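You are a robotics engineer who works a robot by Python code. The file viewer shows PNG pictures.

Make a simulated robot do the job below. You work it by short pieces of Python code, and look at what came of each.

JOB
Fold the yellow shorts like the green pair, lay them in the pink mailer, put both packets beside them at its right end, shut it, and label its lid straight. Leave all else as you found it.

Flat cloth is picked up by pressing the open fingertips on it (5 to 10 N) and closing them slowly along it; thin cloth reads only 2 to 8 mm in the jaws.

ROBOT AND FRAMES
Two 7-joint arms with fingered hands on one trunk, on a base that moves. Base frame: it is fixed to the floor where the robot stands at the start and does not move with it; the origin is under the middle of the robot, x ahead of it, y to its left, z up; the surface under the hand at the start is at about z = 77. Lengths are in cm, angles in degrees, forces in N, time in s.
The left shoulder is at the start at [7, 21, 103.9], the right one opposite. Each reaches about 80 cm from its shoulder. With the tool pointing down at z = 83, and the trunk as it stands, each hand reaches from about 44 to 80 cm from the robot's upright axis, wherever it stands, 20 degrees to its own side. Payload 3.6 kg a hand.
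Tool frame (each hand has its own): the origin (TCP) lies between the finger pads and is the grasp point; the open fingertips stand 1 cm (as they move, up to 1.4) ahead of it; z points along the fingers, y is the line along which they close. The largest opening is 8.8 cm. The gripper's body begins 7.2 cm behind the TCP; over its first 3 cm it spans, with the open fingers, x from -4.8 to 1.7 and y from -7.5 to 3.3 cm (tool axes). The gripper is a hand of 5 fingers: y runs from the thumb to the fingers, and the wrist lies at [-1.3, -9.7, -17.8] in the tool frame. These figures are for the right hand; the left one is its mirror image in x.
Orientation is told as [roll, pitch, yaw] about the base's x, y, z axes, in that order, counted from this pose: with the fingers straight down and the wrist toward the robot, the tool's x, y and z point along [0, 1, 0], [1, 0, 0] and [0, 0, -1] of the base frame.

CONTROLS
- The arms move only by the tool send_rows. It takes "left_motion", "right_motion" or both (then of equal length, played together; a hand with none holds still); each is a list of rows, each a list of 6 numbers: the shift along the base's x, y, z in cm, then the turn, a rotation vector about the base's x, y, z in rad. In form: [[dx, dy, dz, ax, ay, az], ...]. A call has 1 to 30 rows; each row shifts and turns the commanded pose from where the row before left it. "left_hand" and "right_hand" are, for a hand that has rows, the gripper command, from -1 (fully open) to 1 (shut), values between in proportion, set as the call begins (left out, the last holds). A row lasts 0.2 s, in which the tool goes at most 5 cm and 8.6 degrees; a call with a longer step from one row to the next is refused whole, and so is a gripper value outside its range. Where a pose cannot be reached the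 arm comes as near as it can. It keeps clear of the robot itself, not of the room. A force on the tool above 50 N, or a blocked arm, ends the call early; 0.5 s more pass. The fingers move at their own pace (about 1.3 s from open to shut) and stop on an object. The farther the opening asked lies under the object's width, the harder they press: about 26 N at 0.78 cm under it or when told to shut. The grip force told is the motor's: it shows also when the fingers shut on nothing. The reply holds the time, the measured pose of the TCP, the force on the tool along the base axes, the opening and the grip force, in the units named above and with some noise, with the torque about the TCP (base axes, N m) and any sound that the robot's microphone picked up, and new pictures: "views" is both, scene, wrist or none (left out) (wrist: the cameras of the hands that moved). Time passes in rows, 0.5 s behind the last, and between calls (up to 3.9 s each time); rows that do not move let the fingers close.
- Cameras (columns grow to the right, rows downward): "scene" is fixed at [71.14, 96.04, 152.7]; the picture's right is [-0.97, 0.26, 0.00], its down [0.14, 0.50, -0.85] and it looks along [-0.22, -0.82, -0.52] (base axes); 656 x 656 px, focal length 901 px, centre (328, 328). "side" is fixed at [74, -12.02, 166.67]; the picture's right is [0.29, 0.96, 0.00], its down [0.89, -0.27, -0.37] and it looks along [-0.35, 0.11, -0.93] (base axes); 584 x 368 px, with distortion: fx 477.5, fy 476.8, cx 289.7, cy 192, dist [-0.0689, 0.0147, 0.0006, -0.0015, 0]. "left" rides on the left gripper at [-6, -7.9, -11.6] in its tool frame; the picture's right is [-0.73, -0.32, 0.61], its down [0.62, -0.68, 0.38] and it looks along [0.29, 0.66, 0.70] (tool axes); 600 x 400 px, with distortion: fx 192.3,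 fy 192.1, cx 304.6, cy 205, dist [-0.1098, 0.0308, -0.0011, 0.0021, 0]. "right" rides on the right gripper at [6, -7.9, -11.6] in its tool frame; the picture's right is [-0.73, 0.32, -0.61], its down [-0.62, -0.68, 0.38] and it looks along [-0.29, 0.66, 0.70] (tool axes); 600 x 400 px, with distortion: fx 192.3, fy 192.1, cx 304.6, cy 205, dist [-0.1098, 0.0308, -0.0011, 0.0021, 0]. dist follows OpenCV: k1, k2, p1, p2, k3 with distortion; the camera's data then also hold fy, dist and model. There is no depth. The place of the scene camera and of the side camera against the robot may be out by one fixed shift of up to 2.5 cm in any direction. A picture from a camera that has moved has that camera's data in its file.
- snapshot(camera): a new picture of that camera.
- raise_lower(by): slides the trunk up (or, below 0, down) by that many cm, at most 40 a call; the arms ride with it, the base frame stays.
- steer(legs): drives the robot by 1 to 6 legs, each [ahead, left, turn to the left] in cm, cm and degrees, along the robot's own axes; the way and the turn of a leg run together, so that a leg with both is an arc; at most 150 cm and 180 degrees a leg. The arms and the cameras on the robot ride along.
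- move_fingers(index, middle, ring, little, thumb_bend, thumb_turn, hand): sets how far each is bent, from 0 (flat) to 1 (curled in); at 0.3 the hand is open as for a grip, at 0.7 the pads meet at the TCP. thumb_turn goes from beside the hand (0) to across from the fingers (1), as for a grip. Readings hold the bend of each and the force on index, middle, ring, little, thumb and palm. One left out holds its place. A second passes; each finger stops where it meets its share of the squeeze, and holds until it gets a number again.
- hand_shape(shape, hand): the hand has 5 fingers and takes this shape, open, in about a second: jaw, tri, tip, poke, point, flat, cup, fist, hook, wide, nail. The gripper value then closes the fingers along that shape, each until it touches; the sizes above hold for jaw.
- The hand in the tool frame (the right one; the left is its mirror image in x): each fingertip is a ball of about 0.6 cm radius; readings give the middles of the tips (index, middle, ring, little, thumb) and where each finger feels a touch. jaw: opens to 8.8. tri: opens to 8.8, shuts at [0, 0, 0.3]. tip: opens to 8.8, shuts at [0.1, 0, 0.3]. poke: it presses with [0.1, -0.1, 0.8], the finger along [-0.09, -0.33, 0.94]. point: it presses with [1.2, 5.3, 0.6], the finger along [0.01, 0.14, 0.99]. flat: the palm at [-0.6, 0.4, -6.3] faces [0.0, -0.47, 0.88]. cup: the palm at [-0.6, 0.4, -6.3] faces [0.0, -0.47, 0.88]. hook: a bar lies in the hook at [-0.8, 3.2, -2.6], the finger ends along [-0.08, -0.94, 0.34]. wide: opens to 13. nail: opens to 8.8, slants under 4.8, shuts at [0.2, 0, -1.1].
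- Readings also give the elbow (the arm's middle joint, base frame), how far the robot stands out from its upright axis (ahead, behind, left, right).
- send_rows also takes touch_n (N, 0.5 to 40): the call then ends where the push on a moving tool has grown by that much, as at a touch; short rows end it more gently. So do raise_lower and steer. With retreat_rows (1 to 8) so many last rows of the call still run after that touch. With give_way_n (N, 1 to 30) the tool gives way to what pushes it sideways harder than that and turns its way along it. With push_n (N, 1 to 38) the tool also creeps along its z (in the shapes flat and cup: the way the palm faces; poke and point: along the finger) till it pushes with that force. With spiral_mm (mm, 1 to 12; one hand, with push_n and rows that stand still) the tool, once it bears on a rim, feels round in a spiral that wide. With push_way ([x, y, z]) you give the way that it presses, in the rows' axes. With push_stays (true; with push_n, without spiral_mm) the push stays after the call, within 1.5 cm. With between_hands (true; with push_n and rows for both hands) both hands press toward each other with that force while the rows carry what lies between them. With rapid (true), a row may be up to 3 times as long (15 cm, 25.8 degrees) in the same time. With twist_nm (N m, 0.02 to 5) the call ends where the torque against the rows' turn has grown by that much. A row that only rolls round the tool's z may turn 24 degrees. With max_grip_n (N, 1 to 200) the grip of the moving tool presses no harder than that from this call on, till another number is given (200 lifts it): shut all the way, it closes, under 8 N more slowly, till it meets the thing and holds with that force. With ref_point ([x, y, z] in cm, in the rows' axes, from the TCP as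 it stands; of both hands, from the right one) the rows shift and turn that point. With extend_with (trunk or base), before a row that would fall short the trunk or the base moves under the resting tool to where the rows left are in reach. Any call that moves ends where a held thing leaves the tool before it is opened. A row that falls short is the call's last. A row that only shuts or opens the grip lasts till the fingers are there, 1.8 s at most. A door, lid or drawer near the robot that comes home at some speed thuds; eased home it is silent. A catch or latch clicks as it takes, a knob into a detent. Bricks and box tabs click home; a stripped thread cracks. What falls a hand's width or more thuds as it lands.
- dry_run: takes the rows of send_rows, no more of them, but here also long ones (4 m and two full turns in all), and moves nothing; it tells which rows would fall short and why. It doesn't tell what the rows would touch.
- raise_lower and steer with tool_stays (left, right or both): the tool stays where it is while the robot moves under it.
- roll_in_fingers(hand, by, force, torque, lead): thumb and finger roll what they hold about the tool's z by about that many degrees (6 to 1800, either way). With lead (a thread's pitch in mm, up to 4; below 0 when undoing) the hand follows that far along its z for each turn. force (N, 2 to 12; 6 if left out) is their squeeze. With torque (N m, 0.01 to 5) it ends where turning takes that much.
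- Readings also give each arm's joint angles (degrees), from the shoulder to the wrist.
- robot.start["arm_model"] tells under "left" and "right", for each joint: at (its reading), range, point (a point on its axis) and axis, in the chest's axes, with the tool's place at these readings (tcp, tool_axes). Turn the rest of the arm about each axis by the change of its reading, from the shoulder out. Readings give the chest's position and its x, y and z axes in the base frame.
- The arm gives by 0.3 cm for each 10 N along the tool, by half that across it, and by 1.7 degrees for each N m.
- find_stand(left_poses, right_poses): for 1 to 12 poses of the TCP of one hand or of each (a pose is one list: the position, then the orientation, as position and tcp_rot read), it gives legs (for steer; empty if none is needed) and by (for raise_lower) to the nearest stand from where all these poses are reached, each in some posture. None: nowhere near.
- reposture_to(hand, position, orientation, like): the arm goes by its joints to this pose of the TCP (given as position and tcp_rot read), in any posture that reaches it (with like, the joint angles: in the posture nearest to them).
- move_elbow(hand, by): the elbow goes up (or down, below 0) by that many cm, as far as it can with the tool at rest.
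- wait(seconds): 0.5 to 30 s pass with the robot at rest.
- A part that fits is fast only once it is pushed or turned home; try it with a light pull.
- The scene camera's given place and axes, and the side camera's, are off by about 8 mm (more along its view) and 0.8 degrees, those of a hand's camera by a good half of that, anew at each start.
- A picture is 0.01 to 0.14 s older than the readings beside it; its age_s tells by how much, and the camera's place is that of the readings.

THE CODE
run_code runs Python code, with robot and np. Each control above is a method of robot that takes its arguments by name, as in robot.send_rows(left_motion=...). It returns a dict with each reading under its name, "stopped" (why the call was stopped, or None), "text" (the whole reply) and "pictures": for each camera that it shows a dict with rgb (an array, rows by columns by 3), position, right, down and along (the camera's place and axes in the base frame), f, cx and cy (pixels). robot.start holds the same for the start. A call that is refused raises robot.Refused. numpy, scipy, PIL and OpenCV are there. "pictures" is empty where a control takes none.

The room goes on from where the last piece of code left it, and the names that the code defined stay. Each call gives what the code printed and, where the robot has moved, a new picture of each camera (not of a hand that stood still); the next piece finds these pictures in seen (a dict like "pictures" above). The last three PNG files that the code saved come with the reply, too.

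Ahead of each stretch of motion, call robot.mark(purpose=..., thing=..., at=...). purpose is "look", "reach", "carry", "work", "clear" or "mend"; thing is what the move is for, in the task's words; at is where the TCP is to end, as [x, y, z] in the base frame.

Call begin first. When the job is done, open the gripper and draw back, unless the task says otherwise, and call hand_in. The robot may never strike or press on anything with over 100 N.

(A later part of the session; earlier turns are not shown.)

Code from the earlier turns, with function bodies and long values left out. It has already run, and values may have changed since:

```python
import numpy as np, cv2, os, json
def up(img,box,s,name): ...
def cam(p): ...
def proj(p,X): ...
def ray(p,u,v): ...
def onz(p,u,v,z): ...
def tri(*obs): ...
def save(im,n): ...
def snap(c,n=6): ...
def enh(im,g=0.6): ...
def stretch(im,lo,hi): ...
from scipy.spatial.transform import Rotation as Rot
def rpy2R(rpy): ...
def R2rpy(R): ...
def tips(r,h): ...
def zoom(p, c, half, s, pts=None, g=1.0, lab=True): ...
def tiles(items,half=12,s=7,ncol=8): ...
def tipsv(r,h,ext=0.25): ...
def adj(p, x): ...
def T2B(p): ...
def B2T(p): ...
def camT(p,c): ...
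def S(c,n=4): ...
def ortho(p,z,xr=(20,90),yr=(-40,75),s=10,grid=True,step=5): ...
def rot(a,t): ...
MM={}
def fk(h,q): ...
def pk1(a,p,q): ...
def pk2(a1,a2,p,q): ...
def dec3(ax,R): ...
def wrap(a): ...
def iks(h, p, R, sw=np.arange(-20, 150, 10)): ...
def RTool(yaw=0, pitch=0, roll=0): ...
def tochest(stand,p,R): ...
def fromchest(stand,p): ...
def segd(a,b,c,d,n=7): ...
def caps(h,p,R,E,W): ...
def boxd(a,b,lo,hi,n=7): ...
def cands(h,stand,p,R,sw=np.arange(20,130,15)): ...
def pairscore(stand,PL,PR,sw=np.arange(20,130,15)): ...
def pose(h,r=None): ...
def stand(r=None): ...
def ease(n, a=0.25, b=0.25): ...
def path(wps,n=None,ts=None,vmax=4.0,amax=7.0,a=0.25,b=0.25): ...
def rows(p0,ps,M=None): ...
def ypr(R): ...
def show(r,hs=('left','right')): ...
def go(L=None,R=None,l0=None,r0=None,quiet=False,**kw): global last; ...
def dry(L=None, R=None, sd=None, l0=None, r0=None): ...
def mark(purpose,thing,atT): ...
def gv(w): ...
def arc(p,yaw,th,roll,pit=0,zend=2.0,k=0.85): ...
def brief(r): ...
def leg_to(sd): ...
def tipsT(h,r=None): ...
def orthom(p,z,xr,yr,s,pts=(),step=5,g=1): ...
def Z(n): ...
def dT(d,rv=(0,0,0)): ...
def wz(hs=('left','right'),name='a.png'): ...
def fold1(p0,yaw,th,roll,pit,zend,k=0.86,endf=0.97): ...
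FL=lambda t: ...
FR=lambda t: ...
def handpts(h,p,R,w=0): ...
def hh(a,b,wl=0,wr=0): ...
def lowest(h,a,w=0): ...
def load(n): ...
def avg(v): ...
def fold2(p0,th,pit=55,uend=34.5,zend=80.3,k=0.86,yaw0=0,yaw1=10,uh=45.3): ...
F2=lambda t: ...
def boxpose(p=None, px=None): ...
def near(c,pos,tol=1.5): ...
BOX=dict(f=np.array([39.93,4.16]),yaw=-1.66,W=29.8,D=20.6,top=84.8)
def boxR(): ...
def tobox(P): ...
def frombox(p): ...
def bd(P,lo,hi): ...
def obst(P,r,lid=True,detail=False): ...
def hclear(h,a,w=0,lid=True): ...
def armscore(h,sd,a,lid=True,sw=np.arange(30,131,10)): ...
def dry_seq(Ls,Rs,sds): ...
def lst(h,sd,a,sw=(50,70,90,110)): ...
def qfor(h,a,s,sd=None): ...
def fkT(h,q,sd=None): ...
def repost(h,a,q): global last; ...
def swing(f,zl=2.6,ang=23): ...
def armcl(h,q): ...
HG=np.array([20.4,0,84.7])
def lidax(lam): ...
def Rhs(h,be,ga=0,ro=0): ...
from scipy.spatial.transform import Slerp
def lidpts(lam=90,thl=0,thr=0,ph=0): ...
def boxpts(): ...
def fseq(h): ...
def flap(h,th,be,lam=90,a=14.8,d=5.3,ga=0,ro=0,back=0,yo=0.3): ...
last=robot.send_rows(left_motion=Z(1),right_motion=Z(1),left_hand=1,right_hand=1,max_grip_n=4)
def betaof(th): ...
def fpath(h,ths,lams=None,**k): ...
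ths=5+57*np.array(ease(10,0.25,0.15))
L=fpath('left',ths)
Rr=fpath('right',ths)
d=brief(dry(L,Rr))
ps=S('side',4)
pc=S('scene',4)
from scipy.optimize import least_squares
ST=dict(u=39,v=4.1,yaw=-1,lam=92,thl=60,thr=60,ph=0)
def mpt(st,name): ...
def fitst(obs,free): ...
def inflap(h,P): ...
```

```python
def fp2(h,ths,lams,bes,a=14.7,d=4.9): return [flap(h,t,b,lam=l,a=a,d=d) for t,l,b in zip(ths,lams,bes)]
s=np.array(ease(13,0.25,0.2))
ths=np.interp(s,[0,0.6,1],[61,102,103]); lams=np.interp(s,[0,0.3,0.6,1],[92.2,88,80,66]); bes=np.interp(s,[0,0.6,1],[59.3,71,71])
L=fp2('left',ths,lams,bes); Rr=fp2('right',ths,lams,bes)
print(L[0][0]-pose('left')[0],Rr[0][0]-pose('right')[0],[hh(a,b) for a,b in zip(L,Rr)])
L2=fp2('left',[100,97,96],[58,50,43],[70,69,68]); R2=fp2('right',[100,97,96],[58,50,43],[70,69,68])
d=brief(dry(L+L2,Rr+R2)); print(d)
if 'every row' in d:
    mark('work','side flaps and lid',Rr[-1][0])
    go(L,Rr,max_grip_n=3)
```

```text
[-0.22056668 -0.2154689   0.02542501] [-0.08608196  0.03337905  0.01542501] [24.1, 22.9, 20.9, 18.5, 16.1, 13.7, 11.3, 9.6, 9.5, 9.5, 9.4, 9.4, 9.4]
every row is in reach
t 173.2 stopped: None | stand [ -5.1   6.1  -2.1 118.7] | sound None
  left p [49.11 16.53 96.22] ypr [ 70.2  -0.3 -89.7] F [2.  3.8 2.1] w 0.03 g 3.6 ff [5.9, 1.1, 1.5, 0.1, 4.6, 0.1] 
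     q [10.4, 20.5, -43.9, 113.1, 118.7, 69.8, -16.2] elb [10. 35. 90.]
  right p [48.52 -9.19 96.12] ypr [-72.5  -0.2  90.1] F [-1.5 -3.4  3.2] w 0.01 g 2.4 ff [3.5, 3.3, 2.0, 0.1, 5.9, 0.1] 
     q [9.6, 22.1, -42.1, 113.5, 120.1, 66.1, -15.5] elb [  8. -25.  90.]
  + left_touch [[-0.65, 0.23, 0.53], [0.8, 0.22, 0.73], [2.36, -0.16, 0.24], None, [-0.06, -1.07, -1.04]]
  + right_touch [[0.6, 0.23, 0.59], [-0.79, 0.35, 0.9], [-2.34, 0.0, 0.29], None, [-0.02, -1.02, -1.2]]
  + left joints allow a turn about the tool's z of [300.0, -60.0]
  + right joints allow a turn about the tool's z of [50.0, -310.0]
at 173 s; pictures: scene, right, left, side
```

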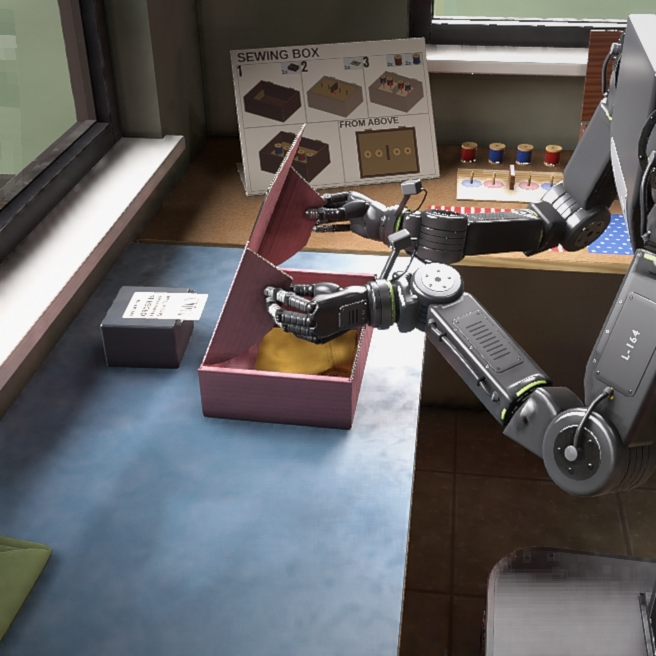

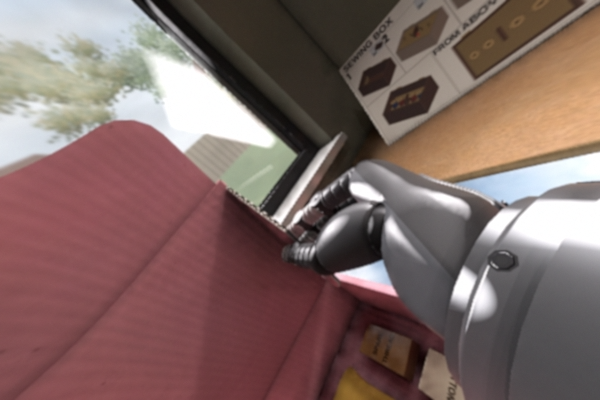

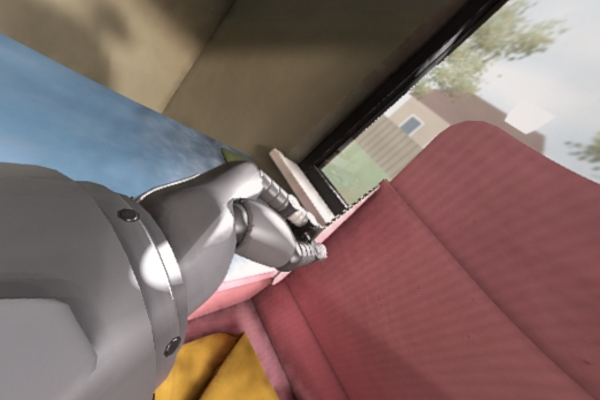

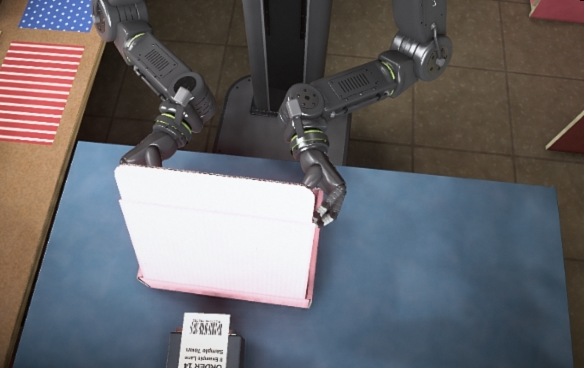

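```python
ps=S('side',4); pc=S('scene',4); pl=S('left',3); pr=S('right',3)
ST.update(lam=66,thl=102,thr=102)
def mp(): return lidpts(ST['lam'],ST['thl'],ST['thr'],ST['ph'])+boxpts()
save(np.hstack([zoom(pl,(290,270),(80,70),4,pts=mp(),g=1.2),zoom(pr,(320,270),(80,70),4,pts=mp(),g=1.2)]),'a.png')
save(zoom(pc,(290,270),(110,160),3,pts=mp()),'b.png')
save(zoom(ps,(230,235),(130,85),4,pts=mp()),'c.png')
```

```text
Traceback (most recent call last):
  File "code98", line 4, in <module>
    save(np.hstack([zoom(pl,(290,270),(80,70),4,pts=mp(),g=1.2),zoom(pr,(320,270),(80,70),4,pts=mp(),g=1.2)]),'a.png')
                    ~~~~^^^^^^^^^^^^^^^^^^^^^^^^^^^^^^^^^^^^^^^
  File "code5", line 26, in zoom
    cv2.drawMarker(im,(int(round((u-x0)*s)),int(round((v-y0)*s))),(255,0,0),cv2.MARKER_CROSS,10,1)
    ~~~~~~~~~~~~~~^^^^^^^^^^^^^^^^^^^^^^^^^^^^^^^^^^^^^^^^^^^^^^^^^^^^^^^^^^^^^^^^^^^^^^^^^^^^^^^^
cv2.error: OpenCV(4.12.0) :-1: error: (-5:Bad argument) in function 'drawMarker'
> Overload resolution failed:
>  - Can't parse 'position'. Sequence item with index 0 has a wrong type
>  - Can't parse 'position'. Sequence item with index 0 has a wrong type
at 173 s; pictures: none, as the robot has not moved
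```

```python
def vis(p,pts):
    o=[]
    for x in pts:
        d=np.array(x)-p['position']; z=d@p['along']
        if z>0.35*np.linalg.norm(d): o.append(x)
    return o
def zm(p,c,half,s,pts=None,g=1.0): return zoom(p,c,half,s,pts=vis(p,pts) if pts is not None else None,g=g)
save(np.hstack([zm(pl,(290,270),(80,70),4,pts=mp(),g=1.2),zm(pr,(320,270),(80,70),4,pts=mp(),g=1.2)]),'a.png')
save(zm(pc,(290,270),(110,160),3,pts=mp()),'b.png')
save(zm(ps,(230,235),(130,85),4,pts=mp()),'c.png')
```

```text
at 173 s; pictures: a.png, b.png, c.png
```

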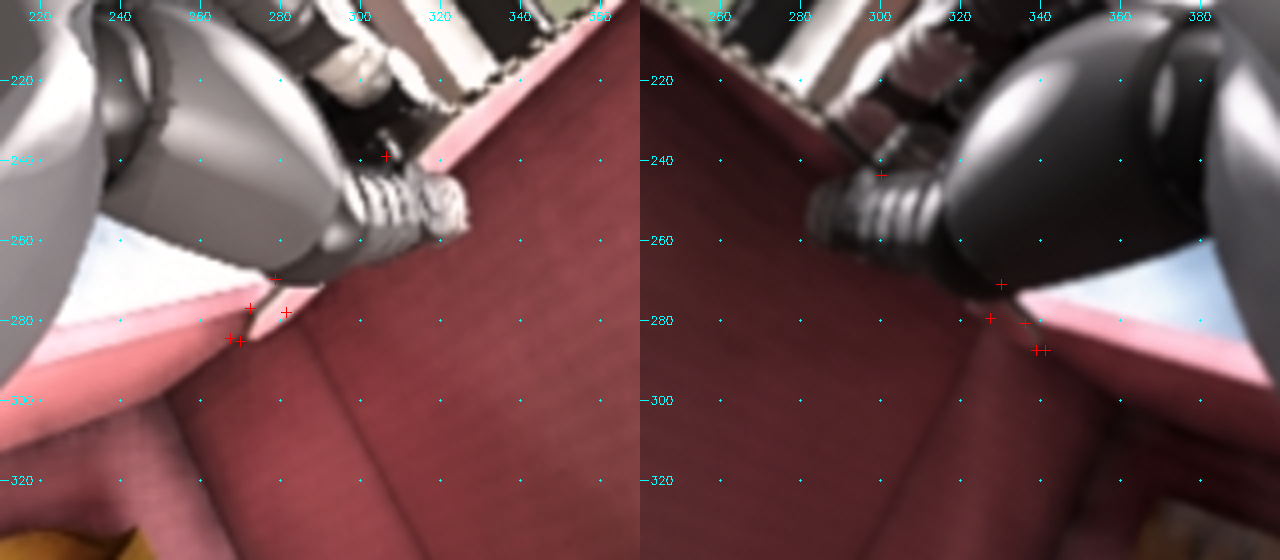

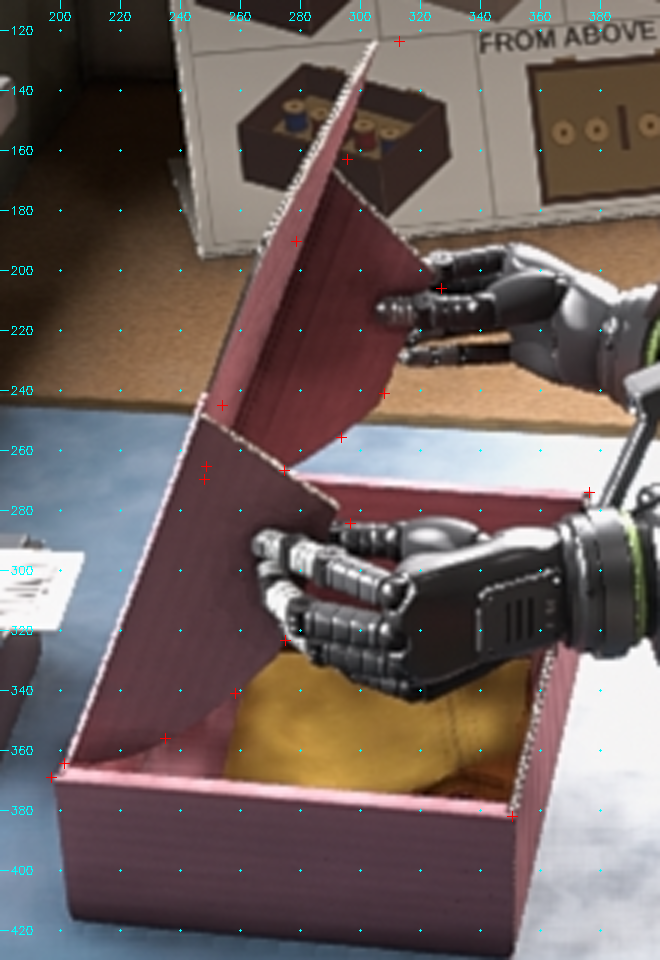

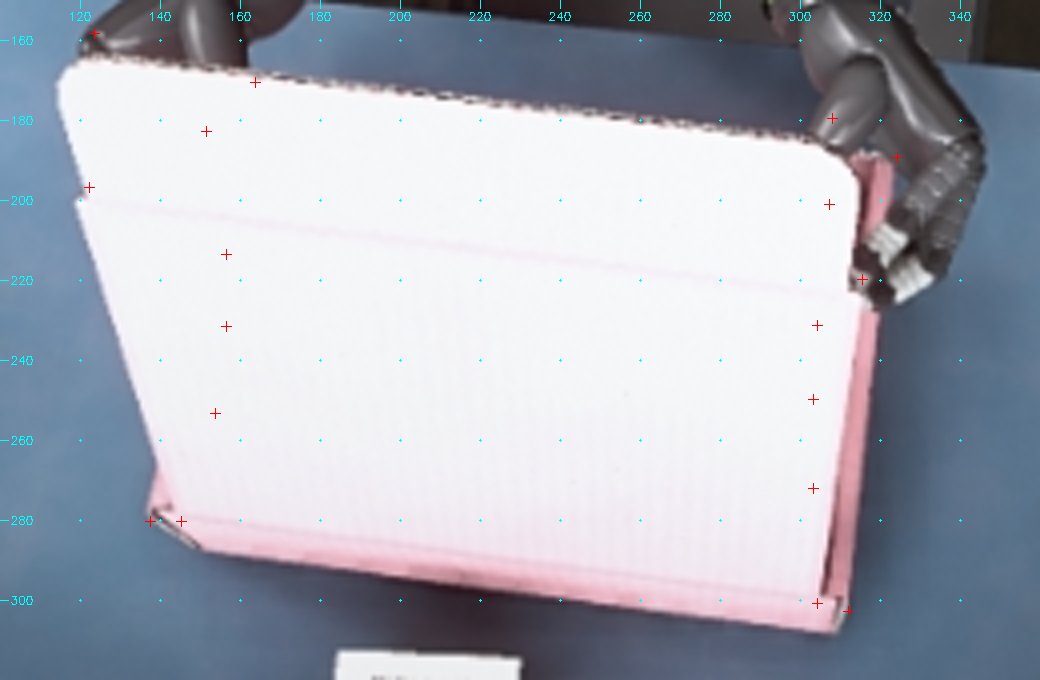

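```python
s=np.array(ease(9,0.25,0.3))
lams=66+(41-66)*s; ths=103+(100-103)*s**2; bes=71-2*s
L=fp2('left',ths,lams,bes); Rr=fp2('right',ths,lams,bes)
print([hclear('left',a,0,lid=False) for a in L][-3:])
d=brief(dry(L,Rr)); print(d)
if 'every row' in d:
    mark('work','lid of the mailer',Rr[-1][0])
    go(L,Rr)
```

```text
[(2.2, 'lw'), (1.6, 'lw'), (1.4, 'lw')]
every row is in reach
t 175.6 stopped: None | stand [ -5.1   6.1  -2.1 118.7] | sound None
  left p [45.08 16.97 90.68] ypr [ 67.7  -0.4 -90.2] F [-0.3  2.8  2.4] w 0.03 g 2.8 ff [5.1, 0.8, 0.1, 0.0, 3.5, 0.0] 
     q [0.7, 22.5, -43.8, 111.0, 109.1, 64.4, -5.5] elb [ 5. 37. 89.]
  right p [44.58 -8.99 90.84] ypr [-70.5   0.1  89.9] F [ 0.9 -2.9  0.8] w 0.01 g 2.6 ff [3.7, 3.6, 0.4, 0.0, 5.6, 0.0] 
     q [2.0, 24.9, -44.7, 111.2, 111.0, 64.1, -4.9] elb [  4. -26.  90.]
  + left_touch [[-0.57, 0.26, 0.61], [0.84, 0.02, 0.48], None, None, [0.0, -1.01, -1.04]]
  + right_touch [[0.63, 0.42, 0.65], [-0.66, 0.4, 0.91], [-2.0, 0.18, 0.73], None, [0.09, -0.94, -1.06]]
  + left joints allow a turn about the tool's z of [300.0, -60.0]
  + right joints allow a turn about the tool's z of [50.0, -300.0]
at 176 s; pictures: scene, right, left, side
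```

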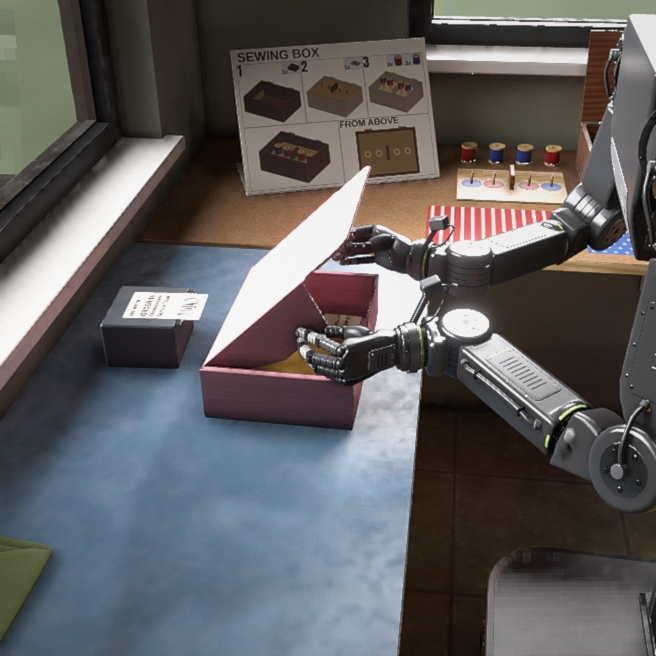

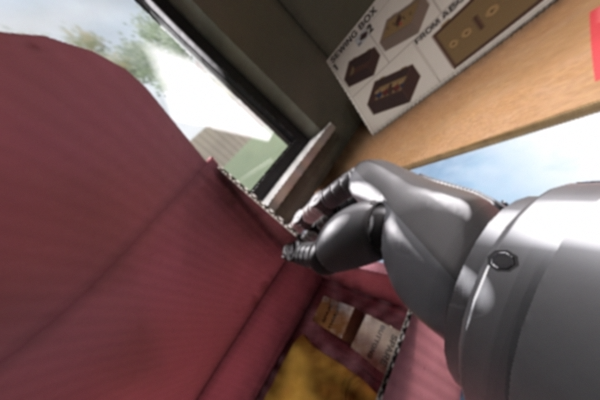

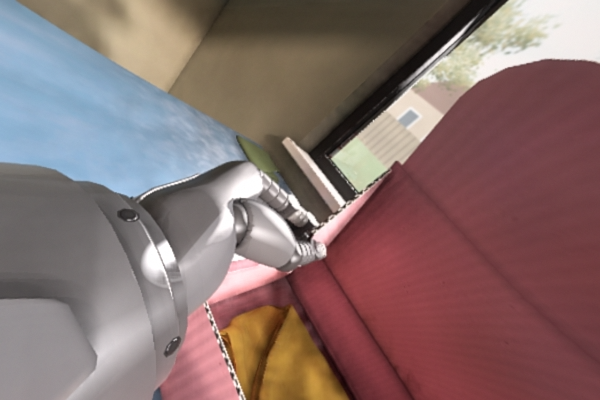

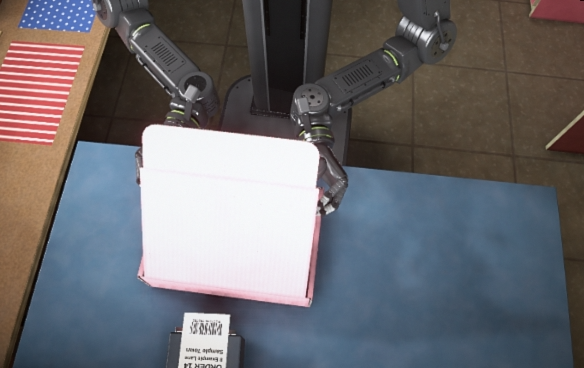

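```python
ps=S('side',4); pc=S('scene',4); pl=S('left',3); pr=S('right',3)
ST.update(lam=44,thl=98,thr=98)
save(zm(pc,(290,300),(110,140),4,pts=mp()),'b.png')
save(zm(ps,(235,215),(120,100),4,pts=mp()),'c.png')
save(np.hstack([zm(pl,(290,290),(110,100),3,g=1.2),zm(pr,(340,290),(110,100),3,g=1.2)]),'a.png')
```

```text
at 176 s; pictures: b.png, c.png, a.png
```

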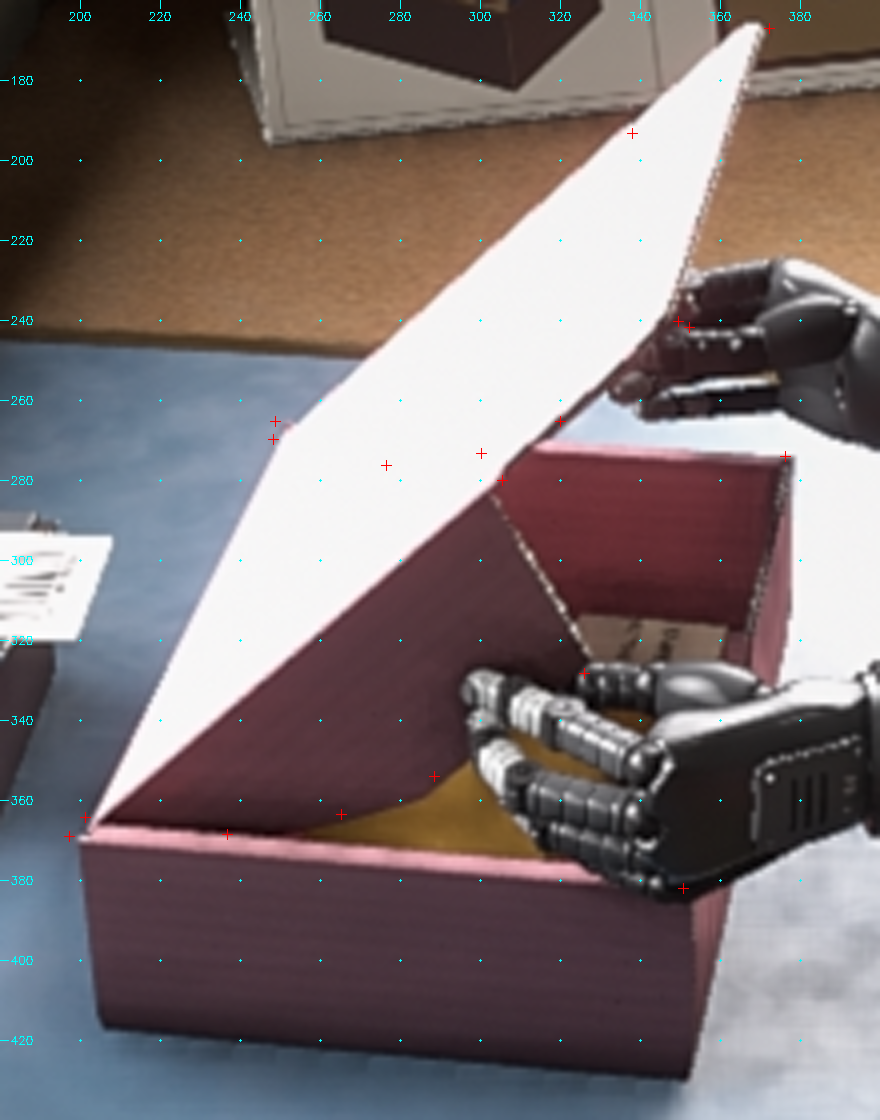

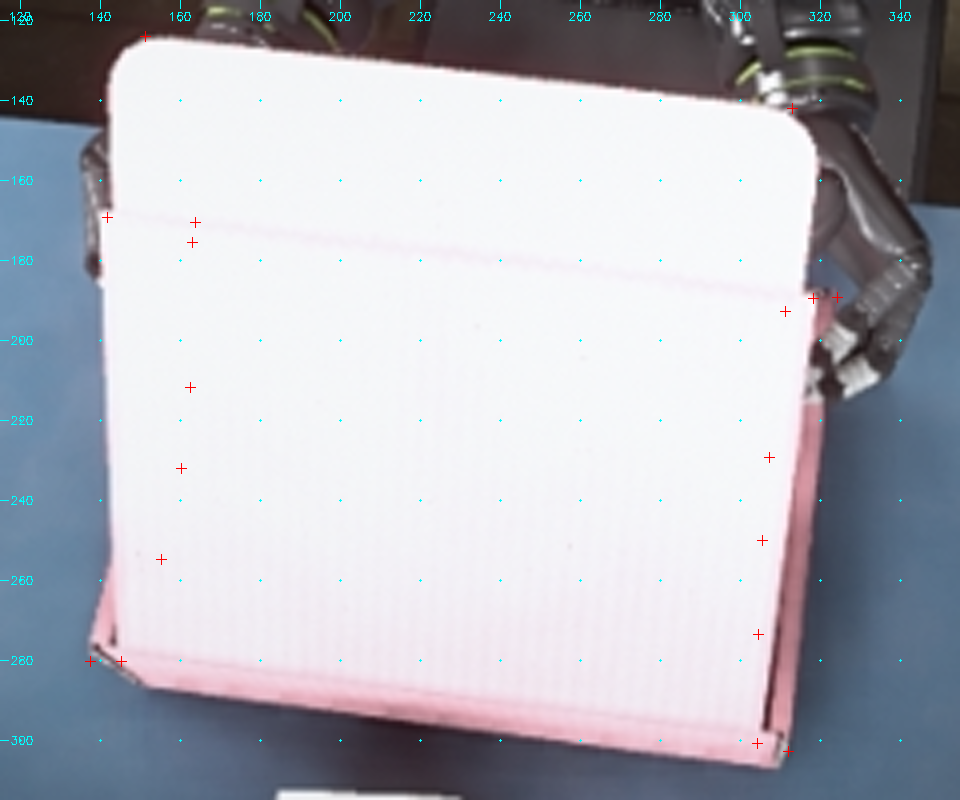

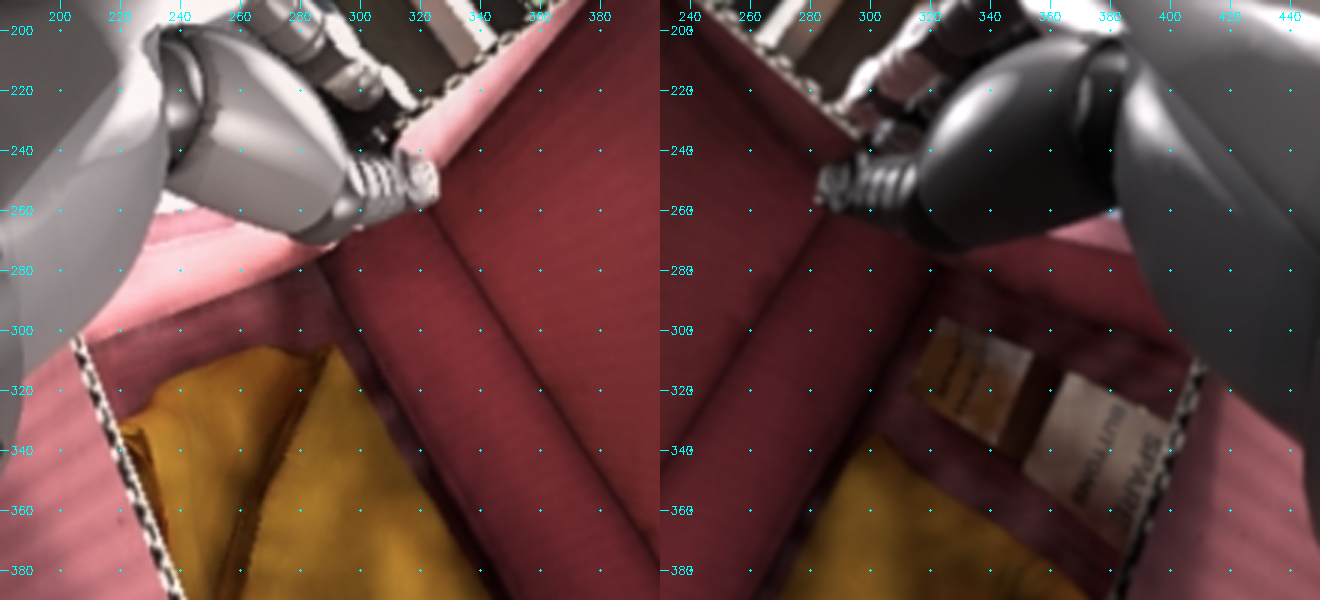

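```python
fitst([(ps,'LF',(323,187.7)),(ps,'LC',(317.5,188.8)),(ps,'RC',(141,168)),(pc,'RF',(377.5,274.5)),(pc,'LB',(199.5,369.3)),(pc,'LC',(305,279)),(ps,'LE',(314,143)),(ps,'RE',(147.5,125.3))],['u','v','yaw','lam'])
def lidcloud(st):
    ea,en=lidax(st['lam']); f=np.radians(st['ph']); ff=np.cos(f)*ea+np.sin(f)*en; o={}
    ys=np.arange(-13.5,13.6,0.5)
    o['panel']=np.array([HG+a*ea+[0,y,0] for a in np.linspace(0,20.15,41) for y in ys])
    o['tuck']=np.array([HG+20.15*ea+r*ff+[0,y,0] for r in np.linspace(0,7.3,16) for y in ys])
    for s,k in ((1,'thl'),(-1,'thr')):
        t=np.radians(st[k]); dd=np.array([0,s*np.cos(t),0])+np.sin(t)*en
        o[k]=np.array([HG+a*ea+[0,s*13.6,0]+d*dd for a in np.arange(1,19.8,.4) for d in np.linspace(0,np.interp(a,[1,3,6.5,10,16.9,19.7],[0,3.4,5.7,6.7,7,0.2]),15)])
    return {k:v@boxR().T+np.r_[BOX['f'],0] for k,v in o.items()}
from scipy.spatial import cKDTree
def lidcl(h,a,w,st=None,C=None,detail=False):
    C=C or lidcloud(st or ST); P,r=handpts(h,*a,w)
    o={k:round(float((cKDTree(v).query(P)[0]-r).min()-0.15),1) for k,v in C.items()}
    b=obst(P,r,lid=False); o[b[1]]=b[0]
    k=min(o,key=o.get); return o if detail else (o[k],k)
def RB(yaw=0,pitch=0,roll=0): return boxR()@RTool(yaw,pitch,roll)
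def thumbpose(lam,ph,r=4.5,y=-1,pitch=20,w=4.5,off=0.0,yaw=0):
    ea,en=lidax(lam); f=np.radians(ph); ff=np.cos(f)*ea+np.sin(f)*en; no=np.sin(f)*ea-np.cos(f)*en
    t=frombox(HG+20.15*ea+r*ff+(0.75+off)*no+[0,y,0]); R=RB(yaw,pitch)
    return t-R@np.array([0,-w/2-0.6,0.25]),R
pR,RR=pose('right'); print(tobox(pR),tobox(pose('left')[0]))
T0=thumbpose(ST['lam'],0,off=1.2); print(tobox(T0[0]))
sl=Slerp([0,1],Rot.from_matrix([RR,T0[1]]))
q=tobox(pR)[0]
wr=[(pR,RR),(frombox(q+[-3.6,-0.3,0.6]),RR),(frombox([-0.8,-16.5,94]),sl(0.12).as_matrix()),(frombox([-1.5,-17.5,100.5]),sl(0.45).as_matrix()),(frombox([0.5,-12,106.5]),sl(0.8).as_matrix()),(frombox([4.3,-3.5,106.3]),T0[1]),T0]
Rr=path(wr,n=26,ts=[0,2,4.3,8.5,13,16.2,17.6]); C=lidcloud(ST)
print([lidcl('right',a,4.5,C=C) for a in Rr]); print([hh(pose('left'),a,0,4.5) for a in Rr])
r_=np.array(rows(pose('right'),Rr)); print(np.linalg.norm(r_[:,:3],axis=1).max(),np.degrees(np.linalg.norm(r_[:,3:],axis=1).max()))
F=[thumbpose(ST['lam'],p) for p in (0,30,60,85)]
print(brief(dry(None,Rr+F)))
for p in (0,30,60,75,85,95):
    st=dict(ST,ph=p); a=thumbpose(ST['lam'],p); print(p,lidcl('right',a,4.5,st,detail=True),lidcl('left',pose('left'),0,st,detail=True)['tuck'],hh(pose('left'),a,0,4.5))
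```

```text
{'u': 38.7, 'v': 3.86, 'yaw': -1.14, 'lam': 44.59, 'thl': 98, 'thr': 98, 'ph': 0}
[[0.6, 0.5], [-0.6, 0.0], [0.5, 0.7], [-0.2, -0.8], [-0.8, -0.7], [1.2, -0.7], [2.2, -0.0], [-1.5, -0.8]]
[[  6.1366865  -12.73102296  90.84      ]] [[ 6.11780676 13.2334074  90.68      ]]
[[  6.80711244  -1.         104.60337949]]
[(1.5, 'thr'), (1.5, 'thr'), (1.6, 'thr'), (1.8, 'thr'), (2.0, 'thr'), (2.8, 'thr'), (4.0, 'thr'), (5.1, 'thr'), (5.9, 'thr'), (6.2, 'tuck'), (5.6, 'tuck'), (5.0, 'tuck'), (4.4, 'tuck'), (3.5, 'tuck'), (2.7, 'tuck'), (2.5, 'tuck'), (2.4, 'tuck'), (2.1, 'tuck'), (1.5, 'tuck'), (0.7, 'tuck'), (0.2, 'tuck'), (0.5, 'tuck'), (0.8, 'tuck'), (0.6, 'tuck'), (0.6, 'tuck'), (0.7, 'tuck')]
[10.9, 11.0, 11.1, 11.2, 11.5, 13.1, 16.1, 18.1, 19.7, 20.7, 21.2, 21.8, 22.2, 22.3, 22.2, 21.8, 21.1, 20.0, 18.4, 16.7, 15.3, 14.6, 13.9, 13.2, 12.8, 12.5]
2.7401861510656276 7.218853782554007
right hand would fall short: row 11, 12, 13, 14, 15, 16, 17, 18 (row 11: joint 4 at its end (1 is at the shoulder); short by 0.5 cm and 2.0 degrees; another posture of the arm reaches the last pose; with extend_with the robot looks for a place from which the rows are in reach)
0 {'panel': 3.7, 'tuck': -0.5, 'thl': 14.5, 'thr': 10.5, 'front': 17.2} 6.6 11.6
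30 {'panel': 3.1, 'tuck': -0.2, 'thl': 13.7, 'thr': 9.3, 'front': 15.2} 5.8 9.7
60 {'panel': 0.8, 'tuck': -0.1, 'thl': 13.2, 'thr': 8.4, 'front': 12.8} 4.3 7.5
75 {'panel': 0.1, 'tuck': -0.1, 'thl': 13.1, 'thr': 8.1, 'front': 11.7} 2.8 6.5
85 {'panel': -0.1, 'tuck': -0.1, 'thl': 13.0, 'thr': 8.0, 'front': 11.0} 2.2 5.8
95 {'panel': -0.3, 'tuck': -0.1, 'thl': 13.0, 'thr': 8.0, 'front': 10.5} 1.3 5.3
at 176 s; pictures: scene, side
```

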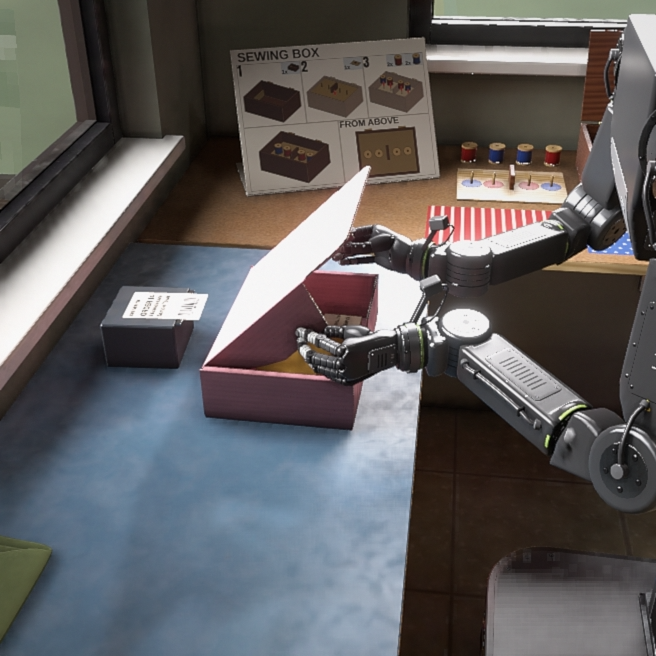

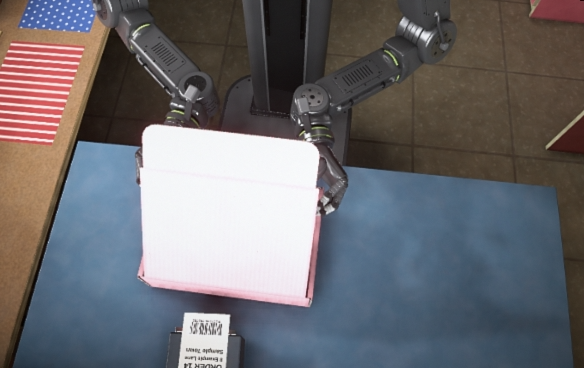

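```python
from scipy.optimize import brentq
def fgap(lam,a,w):
    ea,en=lidax(lam); f=tobox(a[0]+a[1]@np.array([-0.3,w/2+0.62,0.32]))[0]-HG
    return -(f@en)-0.75, 20.15-f@ea
def corner(lam,ph,r=4.5,w=4.5,gap=0.0,y=-1):
    p=brentq(lambda p: fgap(lam,thumbpose(lam,ph,r,y,p,w),w)[0]-gap,-50,75); return p
for lam,ph,r in ((44.6,60,4.5),(44.6,90,4.5),(44.6,100,4),(35,110,3.7),(21,116,3.5),(16,110,3.3)):
    p=corner(lam,ph,r); a=thumbpose(lam,ph,r,-1,p); print(lam,ph,r,round(p,1),np.round(fgap(lam,a,4.5),1),lidcl('right',a,4.5,dict(ST,lam=lam,ph=ph),detail=True))
T0=thumbpose(ST['lam'],0,r=5,off=1.2,pitch=12)
sl=Slerp([0,1],Rot.from_matrix([RR,T0[1]]))
def Rz(a): return Rot.from_euler('z',a,degrees=True).as_matrix()
wr=[(pR,RR),(frombox(q+[-3.6,-0.4,0.6]),RR),(frombox([1.2,-17.5,93.3]),Rz(6)@sl(0.10).as_matrix()),(frombox([3.5,-21,99.5]),Rz(20)@sl(0.4).as_matrix()),(frombox([5.5,-16,106]),Rz(20)@sl(0.75).as_matrix()),(frombox([6.5,-6,106.5]),Rz(6)@sl(0.96).as_matrix()),T0]
Rr=path(wr,n=26,ts=[0,2,4.3,8.8,13.6,17.4,19.4])
print([lidcl('right',a,4.5,C=C) for a in Rr]); print([hh(pose('left'),a,0,4.5) for a in Rr])
r_=np.array(rows(pose('right'),Rr)); print(np.linalg.norm(r_[:,:3],axis=1).max(),np.degrees(np.linalg.norm(r_[:,3:],axis=1).max()))
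F=[thumbpose(ST['lam'],p,pitch=pt) for p,pt in ((30,15),(60,20),(90,26))]
print(brief(dry(None,Rr+F)))
```

```text
44.6 60 4.5 4.4 [0.  0.9] {'panel': -0.1, 'tuck': -0.1, 'thl': 13.0, 'thr': 8.1, 'front': 12.9}
Traceback (most recent call last):
  File "code103", line 8, in <module>
    p=corner(lam,ph,r); a=thumbpose(lam,ph,r,-1,p); print(lam,ph,r,round(p,1),np.round(fgap(lam,a,4.5),1),lidcl('right',a,4.5,dict(ST,lam=lam,ph=ph),detail=True))
  File "code103", line 6, in corner
    p=brentq(lambda p: fgap(lam,thumbpose(lam,ph,r,y,p,w),w)[0]-gap,-50,75); return p
ValueError: f(a) and f(b) must have different signs
at 176 s; pictures: none, as the robot has not moved
```

```python
def corner(lam,ph,r=4.5,w=4.5,gap=0.0,y=-1):
    ps_=np.arange(-30,75,0.5); g=np.array([fgap(lam,thumbpose(lam,ph,r,y,p,w),w)[0] for p in ps_])
    i=np.argmax(g>=gap) if (g>=gap).any() else np.argmax(g); return float(ps_[i])
for w in (4.5,6):
  for lam,ph,r in ((44.6,60,4.5),(44.6,90,4.5),(44.6,100,4),(35,110,3.7),(21,116,3.5),(16,110,3.3)):
    p=corner(lam,ph,r,w); a=thumbpose(lam,ph,r,-1,p,w); print(w,lam,ph,r,round(p,1),np.round(fgap(lam,a,w),1),lidcl('right',a,w,dict(ST,lam=lam,ph=ph),detail=True))
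T0=thumbpose(ST['lam'],0,r=5,off=1.2,pitch=12)
sl=Slerp([0,1],Rot.from_matrix([RR,T0[1]]))
def Rz(a): return Rot.from_euler('z',a,degrees=True).as_matrix()
wr=[(pR,RR),(frombox(q+[-3.6,-0.4,0.6]),RR),(frombox([1.2,-17.5,93.3]),Rz(6)@sl(0.10).as_matrix()),(frombox([3.5,-21,99.5]),Rz(20)@sl(0.4).as_matrix()),(frombox([5.5,-16,106]),Rz(20)@sl(0.75).as_matrix()),(frombox([6.5,-6,106.5]),Rz(6)@sl(0.96).as_matrix()),T0]
Rr=path(wr,n=26,ts=[0,2,4.3,8.8,13.6,17.4,19.4])
print([lidcl('right',a,4.5,C=C) for a in Rr]); print([hh(pose('left'),a,0,4.5) for a in Rr])
r_=np.array(rows(pose('right'),Rr)); print(np.linalg.norm(r_[:,:3],axis=1).max(),np.degrees(np.linalg.norm(r_[:,3:],axis=1).max()))
F=[thumbpose(ST['lam'],p,pitch=pt) for p,pt in ((30,15),(60,20),(90,26))]
print(brief(dry(None,Rr+F)))
```

```text
4.5 44.6 60 4.5 4.5 [0.  0.9] {'panel': -0.1, 'tuck': -0.1, 'thl': 13.0, 'thr': 8.1, 'front': 12.9}
4.5 44.6 90 4.5 23.0 [0.  1.5] {'panel': -0.1, 'tuck': -0.1, 'thl': 13.0, 'thr': 8.0, 'front': 10.8}
4.5 44.6 100 4 14.0 [0. 3.] {'panel': -0.1, 'tuck': -0.0, 'thl': 13.0, 'thr': 8.0, 'front': 10.7}
4.5 35 110 3.7 17.5 [0.  4.1] {'panel': -0.1, 'tuck': -0.0, 'thl': 13.0, 'thr': 8.0, 'front': 7.5}
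4.5 21 116 3.5 27.5 [0.  4.7] {'panel': -0.1, 'tuck': -0.0, 'thl': 13.0, 'thr': 8.0, 'front': 2.9}
4.5 16 110 3.3 31.0 [0.  4.4] {'panel': -0.0, 'tuck': -0.0, 'thl': 13.0, 'thr': 8.1, 'front': 1.3}
6 44.6 60 4.5 -7.5 [0.  2.9] {'panel': -0.0, 'tuck': -0.1, 'thl': 13.0, 'thr': 8.1, 'front': 12.9}
6 44.6 90 4.5 3.0 [0.  4.2] {'panel': -0.1, 'tuck': -0.0, 'thl': 13.0, 'thr': 8.0, 'front': 10.8}
6 44.6 100 4 -2.0 [0.  5.3] {'panel': -0.0, 'tuck': -0.0, 'thl': 13.0, 'thr': 8.1, 'front': 10.8}
6 35 110 3.7 4.0 [0.  6.2] {'panel': -0.1, 'tuck': -0.0, 'thl': 12.3, 'thr': 8.1, 'front': 7.5}
6 21 116 3.5 15.5 [0.  6.7] {'panel': -0.1, 'tuck': 0.0, 'thl': 12.0, 'thr': 8.1, 'front': 2.9}
6 16 110 3.3 19.5 [0.  6.3] {'panel': -0.0, 'tuck': -0.0, 'thl': 12.4, 'thr': 8.1, 'front': 1.3}
[(1.5, 'thr'), (1.6, 'thr'), (1.7, 'thr'), (1.9, 'thr'), (2.2, 'thr'), (2.1, 'thr'), (3.2, 'thr'), (4.3, 'thr'), (5.2, 'thr'), (6.0, 'thr'), (6.6, 'tuck'), (6.3, 'tuck'), (5.8, 'tuck'), (5.0, 'tuck'), (4.1, 'tuck'), (3.2, 'tuck'), (2.4, 'tuck'), (1.6, 'tuck'), (1.8, 'tuck'), (2.1, 'tuck'), (2.2, 'tuck'), (2.2, 'tuck'), (1.8, 'tuck'), (1.4, 'tuck'), (1.1, 'tuck'), (1.0, 'tuck')]
[10.9, 11.0, 11.1, 11.4, 11.9, 14.9, 19.2, 22.3, 24.7, 26.1, 27.3, 27.9, 28.1, 28.0, 27.7, 27.1, 26.3, 25.0, 22.8, 20.3, 18.6, 17.3, 16.1, 15.2, 14.5, 14.2]
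2.8302370561405117 8.902851604763997
right hand would fall short: row 13, 14, 15, 16, 17, 18, 19, 20, 21, 22, 23, 24, 25, 26, 27, 28, 29 (row 13: joint 5 at its end (1 is at the shoulder); short by 0.6 cm and 3.0 degrees; another posture of the arm reaches the last pose; with extend_with the robot looks for a place from which the rows are in reach)
at 176 s; pictures: scene, side
```

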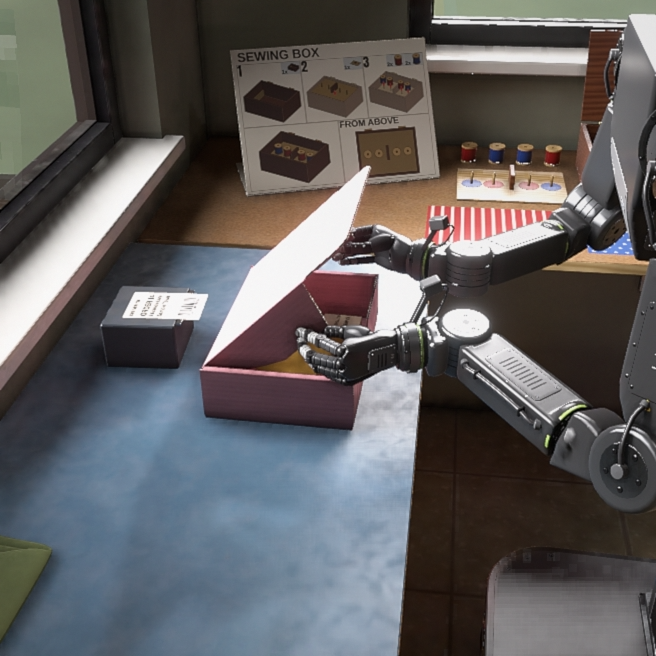

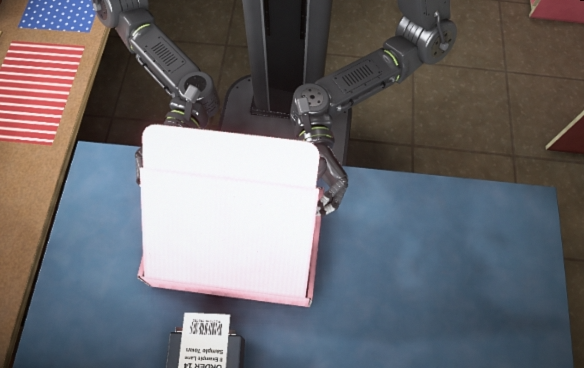

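```python
def sols(h,a,sw=(20,40,60,80,100),sd=None):
    sd=sd or stand(); pc_,Rc=tochest(sd,*a)
    for s,mg,q,E,W in iks(h,pc_,Rc,sw):
        if mg>0 and q[1]<115 and abs(q[2])<150: print('  ',s,round(mg),np.round(q).astype(int).tolist(),np.round(fromchest(sd,E)))
print(last['right_joint angles'])
print('final'); sols('right',T0)
print('tuck'); sols('right',thumbpose(21,114,3.5,-1,20,5.5))
for be in (50,35,20):
    print(be); sols('right',(frombox([3,-21,97]),boxR()@Rhs('right',be)),(30,50))
```

```text
[2.0, 24.9, -44.7, 111.2, 111.0, 64.1, -4.9]
final
tuck
50
   30 15 [-21, 22, -2, 129, -18, -18, 127] [ -7. -26.  91.]
   30 2 [-21, 22, -2, 129, 162, 18, -53] [ -7. -26.  91.]
   50 5 [-19, 40, -12, 129, -47, -29, 167] [ -5. -34.  95.]
   50 15 [-19, 40, -12, 129, 133, 29, -13] [ -5. -34.  95.]
35
   30 21 [-19, 20, 8, 123, 67, -21, 48] [ -6. -26.  91.]
   30 21 [-19, 20, 8, 123, -113, 21, -132] [ -6. -26.  91.]
   50 21 [-20, 37, -1, 123, 23, -7, 101] [ -5. -33.  95.]
   50 7 [-20, 37, -1, 123, -157, 7, -79] [ -5. -33.  95.]
20
   30 29 [-12, 21, 13, 115, 94, -39, 25] [ -3. -27.  90.]
   30 17 [-12, 21, 13, 115, -86, 39, -155] [ -3. -27.  90.]
   50 29 [-15, 38, 3, 115, 110, -22, 19] [ -3. -34.  95.]
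   50 11 [-15, 38, 3, 115, -70, 22, -161] [ -3. -34.  95.]
at 176 s; pictures: none, as the robot has not moved
```

```python
def best(h,a,sw=range(10,131,10),sd=None,br=None):
    sd=sd or stand(); pc_,Rc=tochest(sd,*a); o=[(mg,s,q) for s,mg,q,E,W in iks(h,pc_,Rc,sw) if q[1]<125 and abs(q[2])<150 and (br is None or q[5]*br>0)]
    if not o: return None
    o.sort(key=lambda x:-x[0]); return round(o[0][0]),o[0][1],np.round(o[0][2]).astype(int).tolist()
for pt in (10,20,30,45):
    for yw in (0,20):
        print(pt,yw,best('right',thumbpose(44.6,0,5,-1,pt,5,yaw=yw),br=-1),best('right',thumbpose(44.6,90,4.5,-1,pt,5,yaw=yw),br=-1),best('right',thumbpose(21,114,3.5,-1,pt,5,yaw=yw),br=-1))
print(MM['right']['wt'],MM['right']['S'])
```

```text
10 0 (17, 130, [125, 16, -125, 119, 59, -64, 113]) (16, 130, [117, 13, -129, 119, 48, -65, 122]) (12, 130, [107, 9, -135, 117, 36, -68, 131])
10 20 (24, 120, [119, 26, -120, 120, 52, -53, 92]) (23, 120, [111, 24, -124, 120, 38, -54, 101]) (21, 110, [93, 25, -121, 118, 24, -60, 101])
20 0 (9, 130, [124, 16, -125, 124, 46, -72, 122]) (6, 130, [115, 12, -130, 123, 36, -75, 130]) (2, 130, [104, 7, -137, 120, 27, -79, 138])
20 20 (18, 110, [109, 32, -112, 126, 35, -63, 96]) (18, 120, [109, 25, -127, 126, 22, -61, 112]) (15, 120, [99, 21, -132, 122, 9, -65, 119])
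30 0 (-2, 130, [122, 14, -126, 128, 35, -83, 129]) (-1, 10, [14, 1, -40, 126, -30, -82, 32]) (11, 10, [6, 6, -43, 121, -36, -70, 42])
30 20 (13, 110, [107, 33, -115, 131, 18, -68, 104]) (11, 120, [107, 25, -129, 129, 6, -70, 120]) (20, 10, [2, 9, -33, 124, -9, -56, 18])
45 0 (6, 10, [15, -1, -42, 131, -39, -75, 30]) (16, 10, [7, 5, -44, 127, -45, -65, 41]) (24, 10, [1, 10, -47, 119, -55, -57, 57])
45 20 (9, 10, [13, 4, -30, 135, -8, -64, 14]) (13, 10, [3, 8, -32, 131, -13, -50, 19]) (21, 10, [-5, 12, -34, 123, -23, -34, 29])
[ -1.25851214  -9.68984549 -17.78444381] [ 6.770e+00 -2.113e+01  1.000e-02]
at 176 s; pictures: none, as the robot has not moved
```

```python
for br in (1,-1):
  print('branch',br)
  for pt,yw in ((40,0),(45,0),(45,8),(55,0),(55,8),(45,25)):
    print(pt,yw,[best('right',a,br=br,sw=range(0,131,10)) for a in (thumbpose(44.6,0,5,-1,pt,3.3,yaw=yw,off=1.5),thumbpose(44.6,90,4.5,-1,pt,3.3,yaw=yw),thumbpose(21,114,3.5,-1,pt,3.3,yaw=yw))])
  for h in ('right','left'):
    for pt in (30,40,55):
      print(h,pt,[best(h,(np.array(p),RTool(3,pt)),br=br,sw=range(0,131,10)) for p in ((64,1.2,83.9),(58,1.2,90),(39,4,86))])
```

```text
branch 1
40 0 [(5, 0, [13, -10, -36, 130, 144, 76, -161]), (16, 0, [2, -2, -39, 128, 138, 65, -149]), (24, 0, [-4, 4, -41, 120, 130, 54, -134])]
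45 0 [(11, 0, [11, -8, -37, 131, 141, 70, -158]), (17, 0, [0, 0, -40, 127, 133, 59, -144]), (25, 0, [-6, 5, -41, 119, 122, 50, -127])]
45 8 [(10, 10, [15, 1, -37, 133, 154, 70, -156]), (14, 0, [-1, 1, -35, 130, 146, 52, -154]), (23, 0, [-8, 6, -37, 121, 134, 40, -137])]
55 0 [(14, 0, [6, -5, -39, 130, 132, 56, -150]), (19, 0, [-3, 3, -41, 125, 119, 48, -132]), (29, 0, [-8, 7, -43, 115, 103, 44, -110])]
55 8 [(11, 0, [4, -3, -34, 133, 147, 51, -159]), (16, 0, [-5, 4, -36, 128, 133, 39, -141]), (26, 0, [-11, 8, -37, 118, 111, 31, -115])]
45 25 [(-8, 110, [103, 36, -120, 134, 172, 69, -68]), (8, 90, [72, 41, -106, 131, 156, 68, -82]), (21, 60, [31, 40, -75, 123, 141, 51, -99])]
right 30 [(9, 0, [31, -10, -17, 64, 155, 32, -153]), (4, 0, [21, -8, -20, 91, 160, 49, -160]), (23, 0, [-6, 5, -41, 120, 140, 58, -140])]
right 40 [(26, 30, [35, 4, -43, 63, 138, 32, -108]), (14, 20, [24, 5, -36, 91, 150, 44, -132]), (27, 0, [-8, 8, -43, 117, 125, 48, -127])]
right 55 [(32, 60, [44, 9, -73, 55, 115, 45, -61]), (36, 40, [30, 15, -54, 86, 122, 45, -92]), (33, 0, [-10, 10, -44, 110, 94, 40, -97])]
left 30 [(16, 30, [43, -7, -48, 51, 146, 49, -108]), (17, 20, [33, -4, -42, 81, 147, 64, -125]), (13, 0, [-2, 2, -47, 115, 128, 68, -128])]
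left 40 [(20, 50, [48, -3, -67, 50, 141, 52, -86]), (20, 20, [29, -3, -44, 81, 134, 57, -116]), (19, 0, [-4, 4, -50, 112, 115, 62, -117])]
left 55 [(17, 70, [51, -6, -88, 38, 131, 60, -59]), (24, 30, [31, 1, -55, 75, 115, 57, -93]), (24, 0, [-5, 6, -52, 104, 92, 57, -96])]
branch -1
40 0 [(5, 0, [13, -10, -36, 130, -36, -76, 19]), (16, 0, [2, -2, -39, 128, -42, -65, 31]), (24, 0, [-4, 4, -41, 120, -50, -54, 46])]
45 0 [(12, 0, [11, -8, -37, 131, -39, -69, 22]), (17, 0, [0, 0, -40, 127, -47, -59, 36]), (25, 0, [-6, 5, -41, 119, -58, -50, 53])]
45 8 [(11, 0, [10, -6, -33, 133, -27, -66, 15]), (14, 0, [-1, 1, -35, 130, -34, -52, 26]), (23, 0, [-8, 6, -37, 121, -46, -40, 43])]
55 0 [(14, 0, [6, -5, -39, 130, -48, -56, 30]), (19, 0, [-3, 3, -41, 125, -61, -48, 48]), (29, 0, [-8, 7, -43, 115, -77, -44, 70])]
55 8 [(11, 0, [4, -3, -34, 133, -33, -51, 21]), (16, 0, [-5, 4, -36, 128, -47, -39, 39]), (26, 0, [-11, 8, -37, 118, -69, -31, 65])]
45 25 [(10, 0, [10, -4, -22, 134, 4, -63, -2]), (13, 0, [-3, 1, -24, 131, 3, -46, -2]), (21, 0, [-11, 5, -25, 123, 2, -29, -2])]
right 30 [(36, 70, [56, 13, -79, 64, -10, -45, 84]), (27, 20, [28, 4, -34, 91, -18, -54, 38]), (23, 0, [-6, 5, -41, 120, -40, -58, 40])]
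right 40 [(36, 70, [53, 13, -81, 63, -30, -45, 99]), (33, 30, [28, 11, -44, 91, -30, -48, 57]), (27, 0, [-8, 8, -43, 117, -55, -48, 53])]
right 55 [(32, 60, [44, 9, -73, 55, -65, -45, 119]), (36, 40, [30, 15, -54, 86, -58, -45, 88]), (33, 0, [-10, 10, -44, 110, -86, -40, 83])]
left 30 [(23, 80, [63, 0, -92, 51, -5, -56, 97]), (17, 20, [33, -4, -42, 81, -33, -64, 55]), (13, 0, [-2, 2, -47, 115, -52, -68, 52])]
left 40 [(22, 80, [60, -1, -94, 50, -20, -58, 108]), (20, 20, [29, -3, -44, 81, -46, -57, 64]), (19, 0, [-4, 4, -50, 112, -65, -62, 63])]
left 55 [(17, 70, [51, -6, -88, 38, -49, -60, 121]), (24, 30, [31, 1, -55, 75, -65, -57, 87]), (24, 0, [-5, 6, -52, 104, -88, -57, 84])]
at 176 s; pictures: none, as the robot has not moved
```

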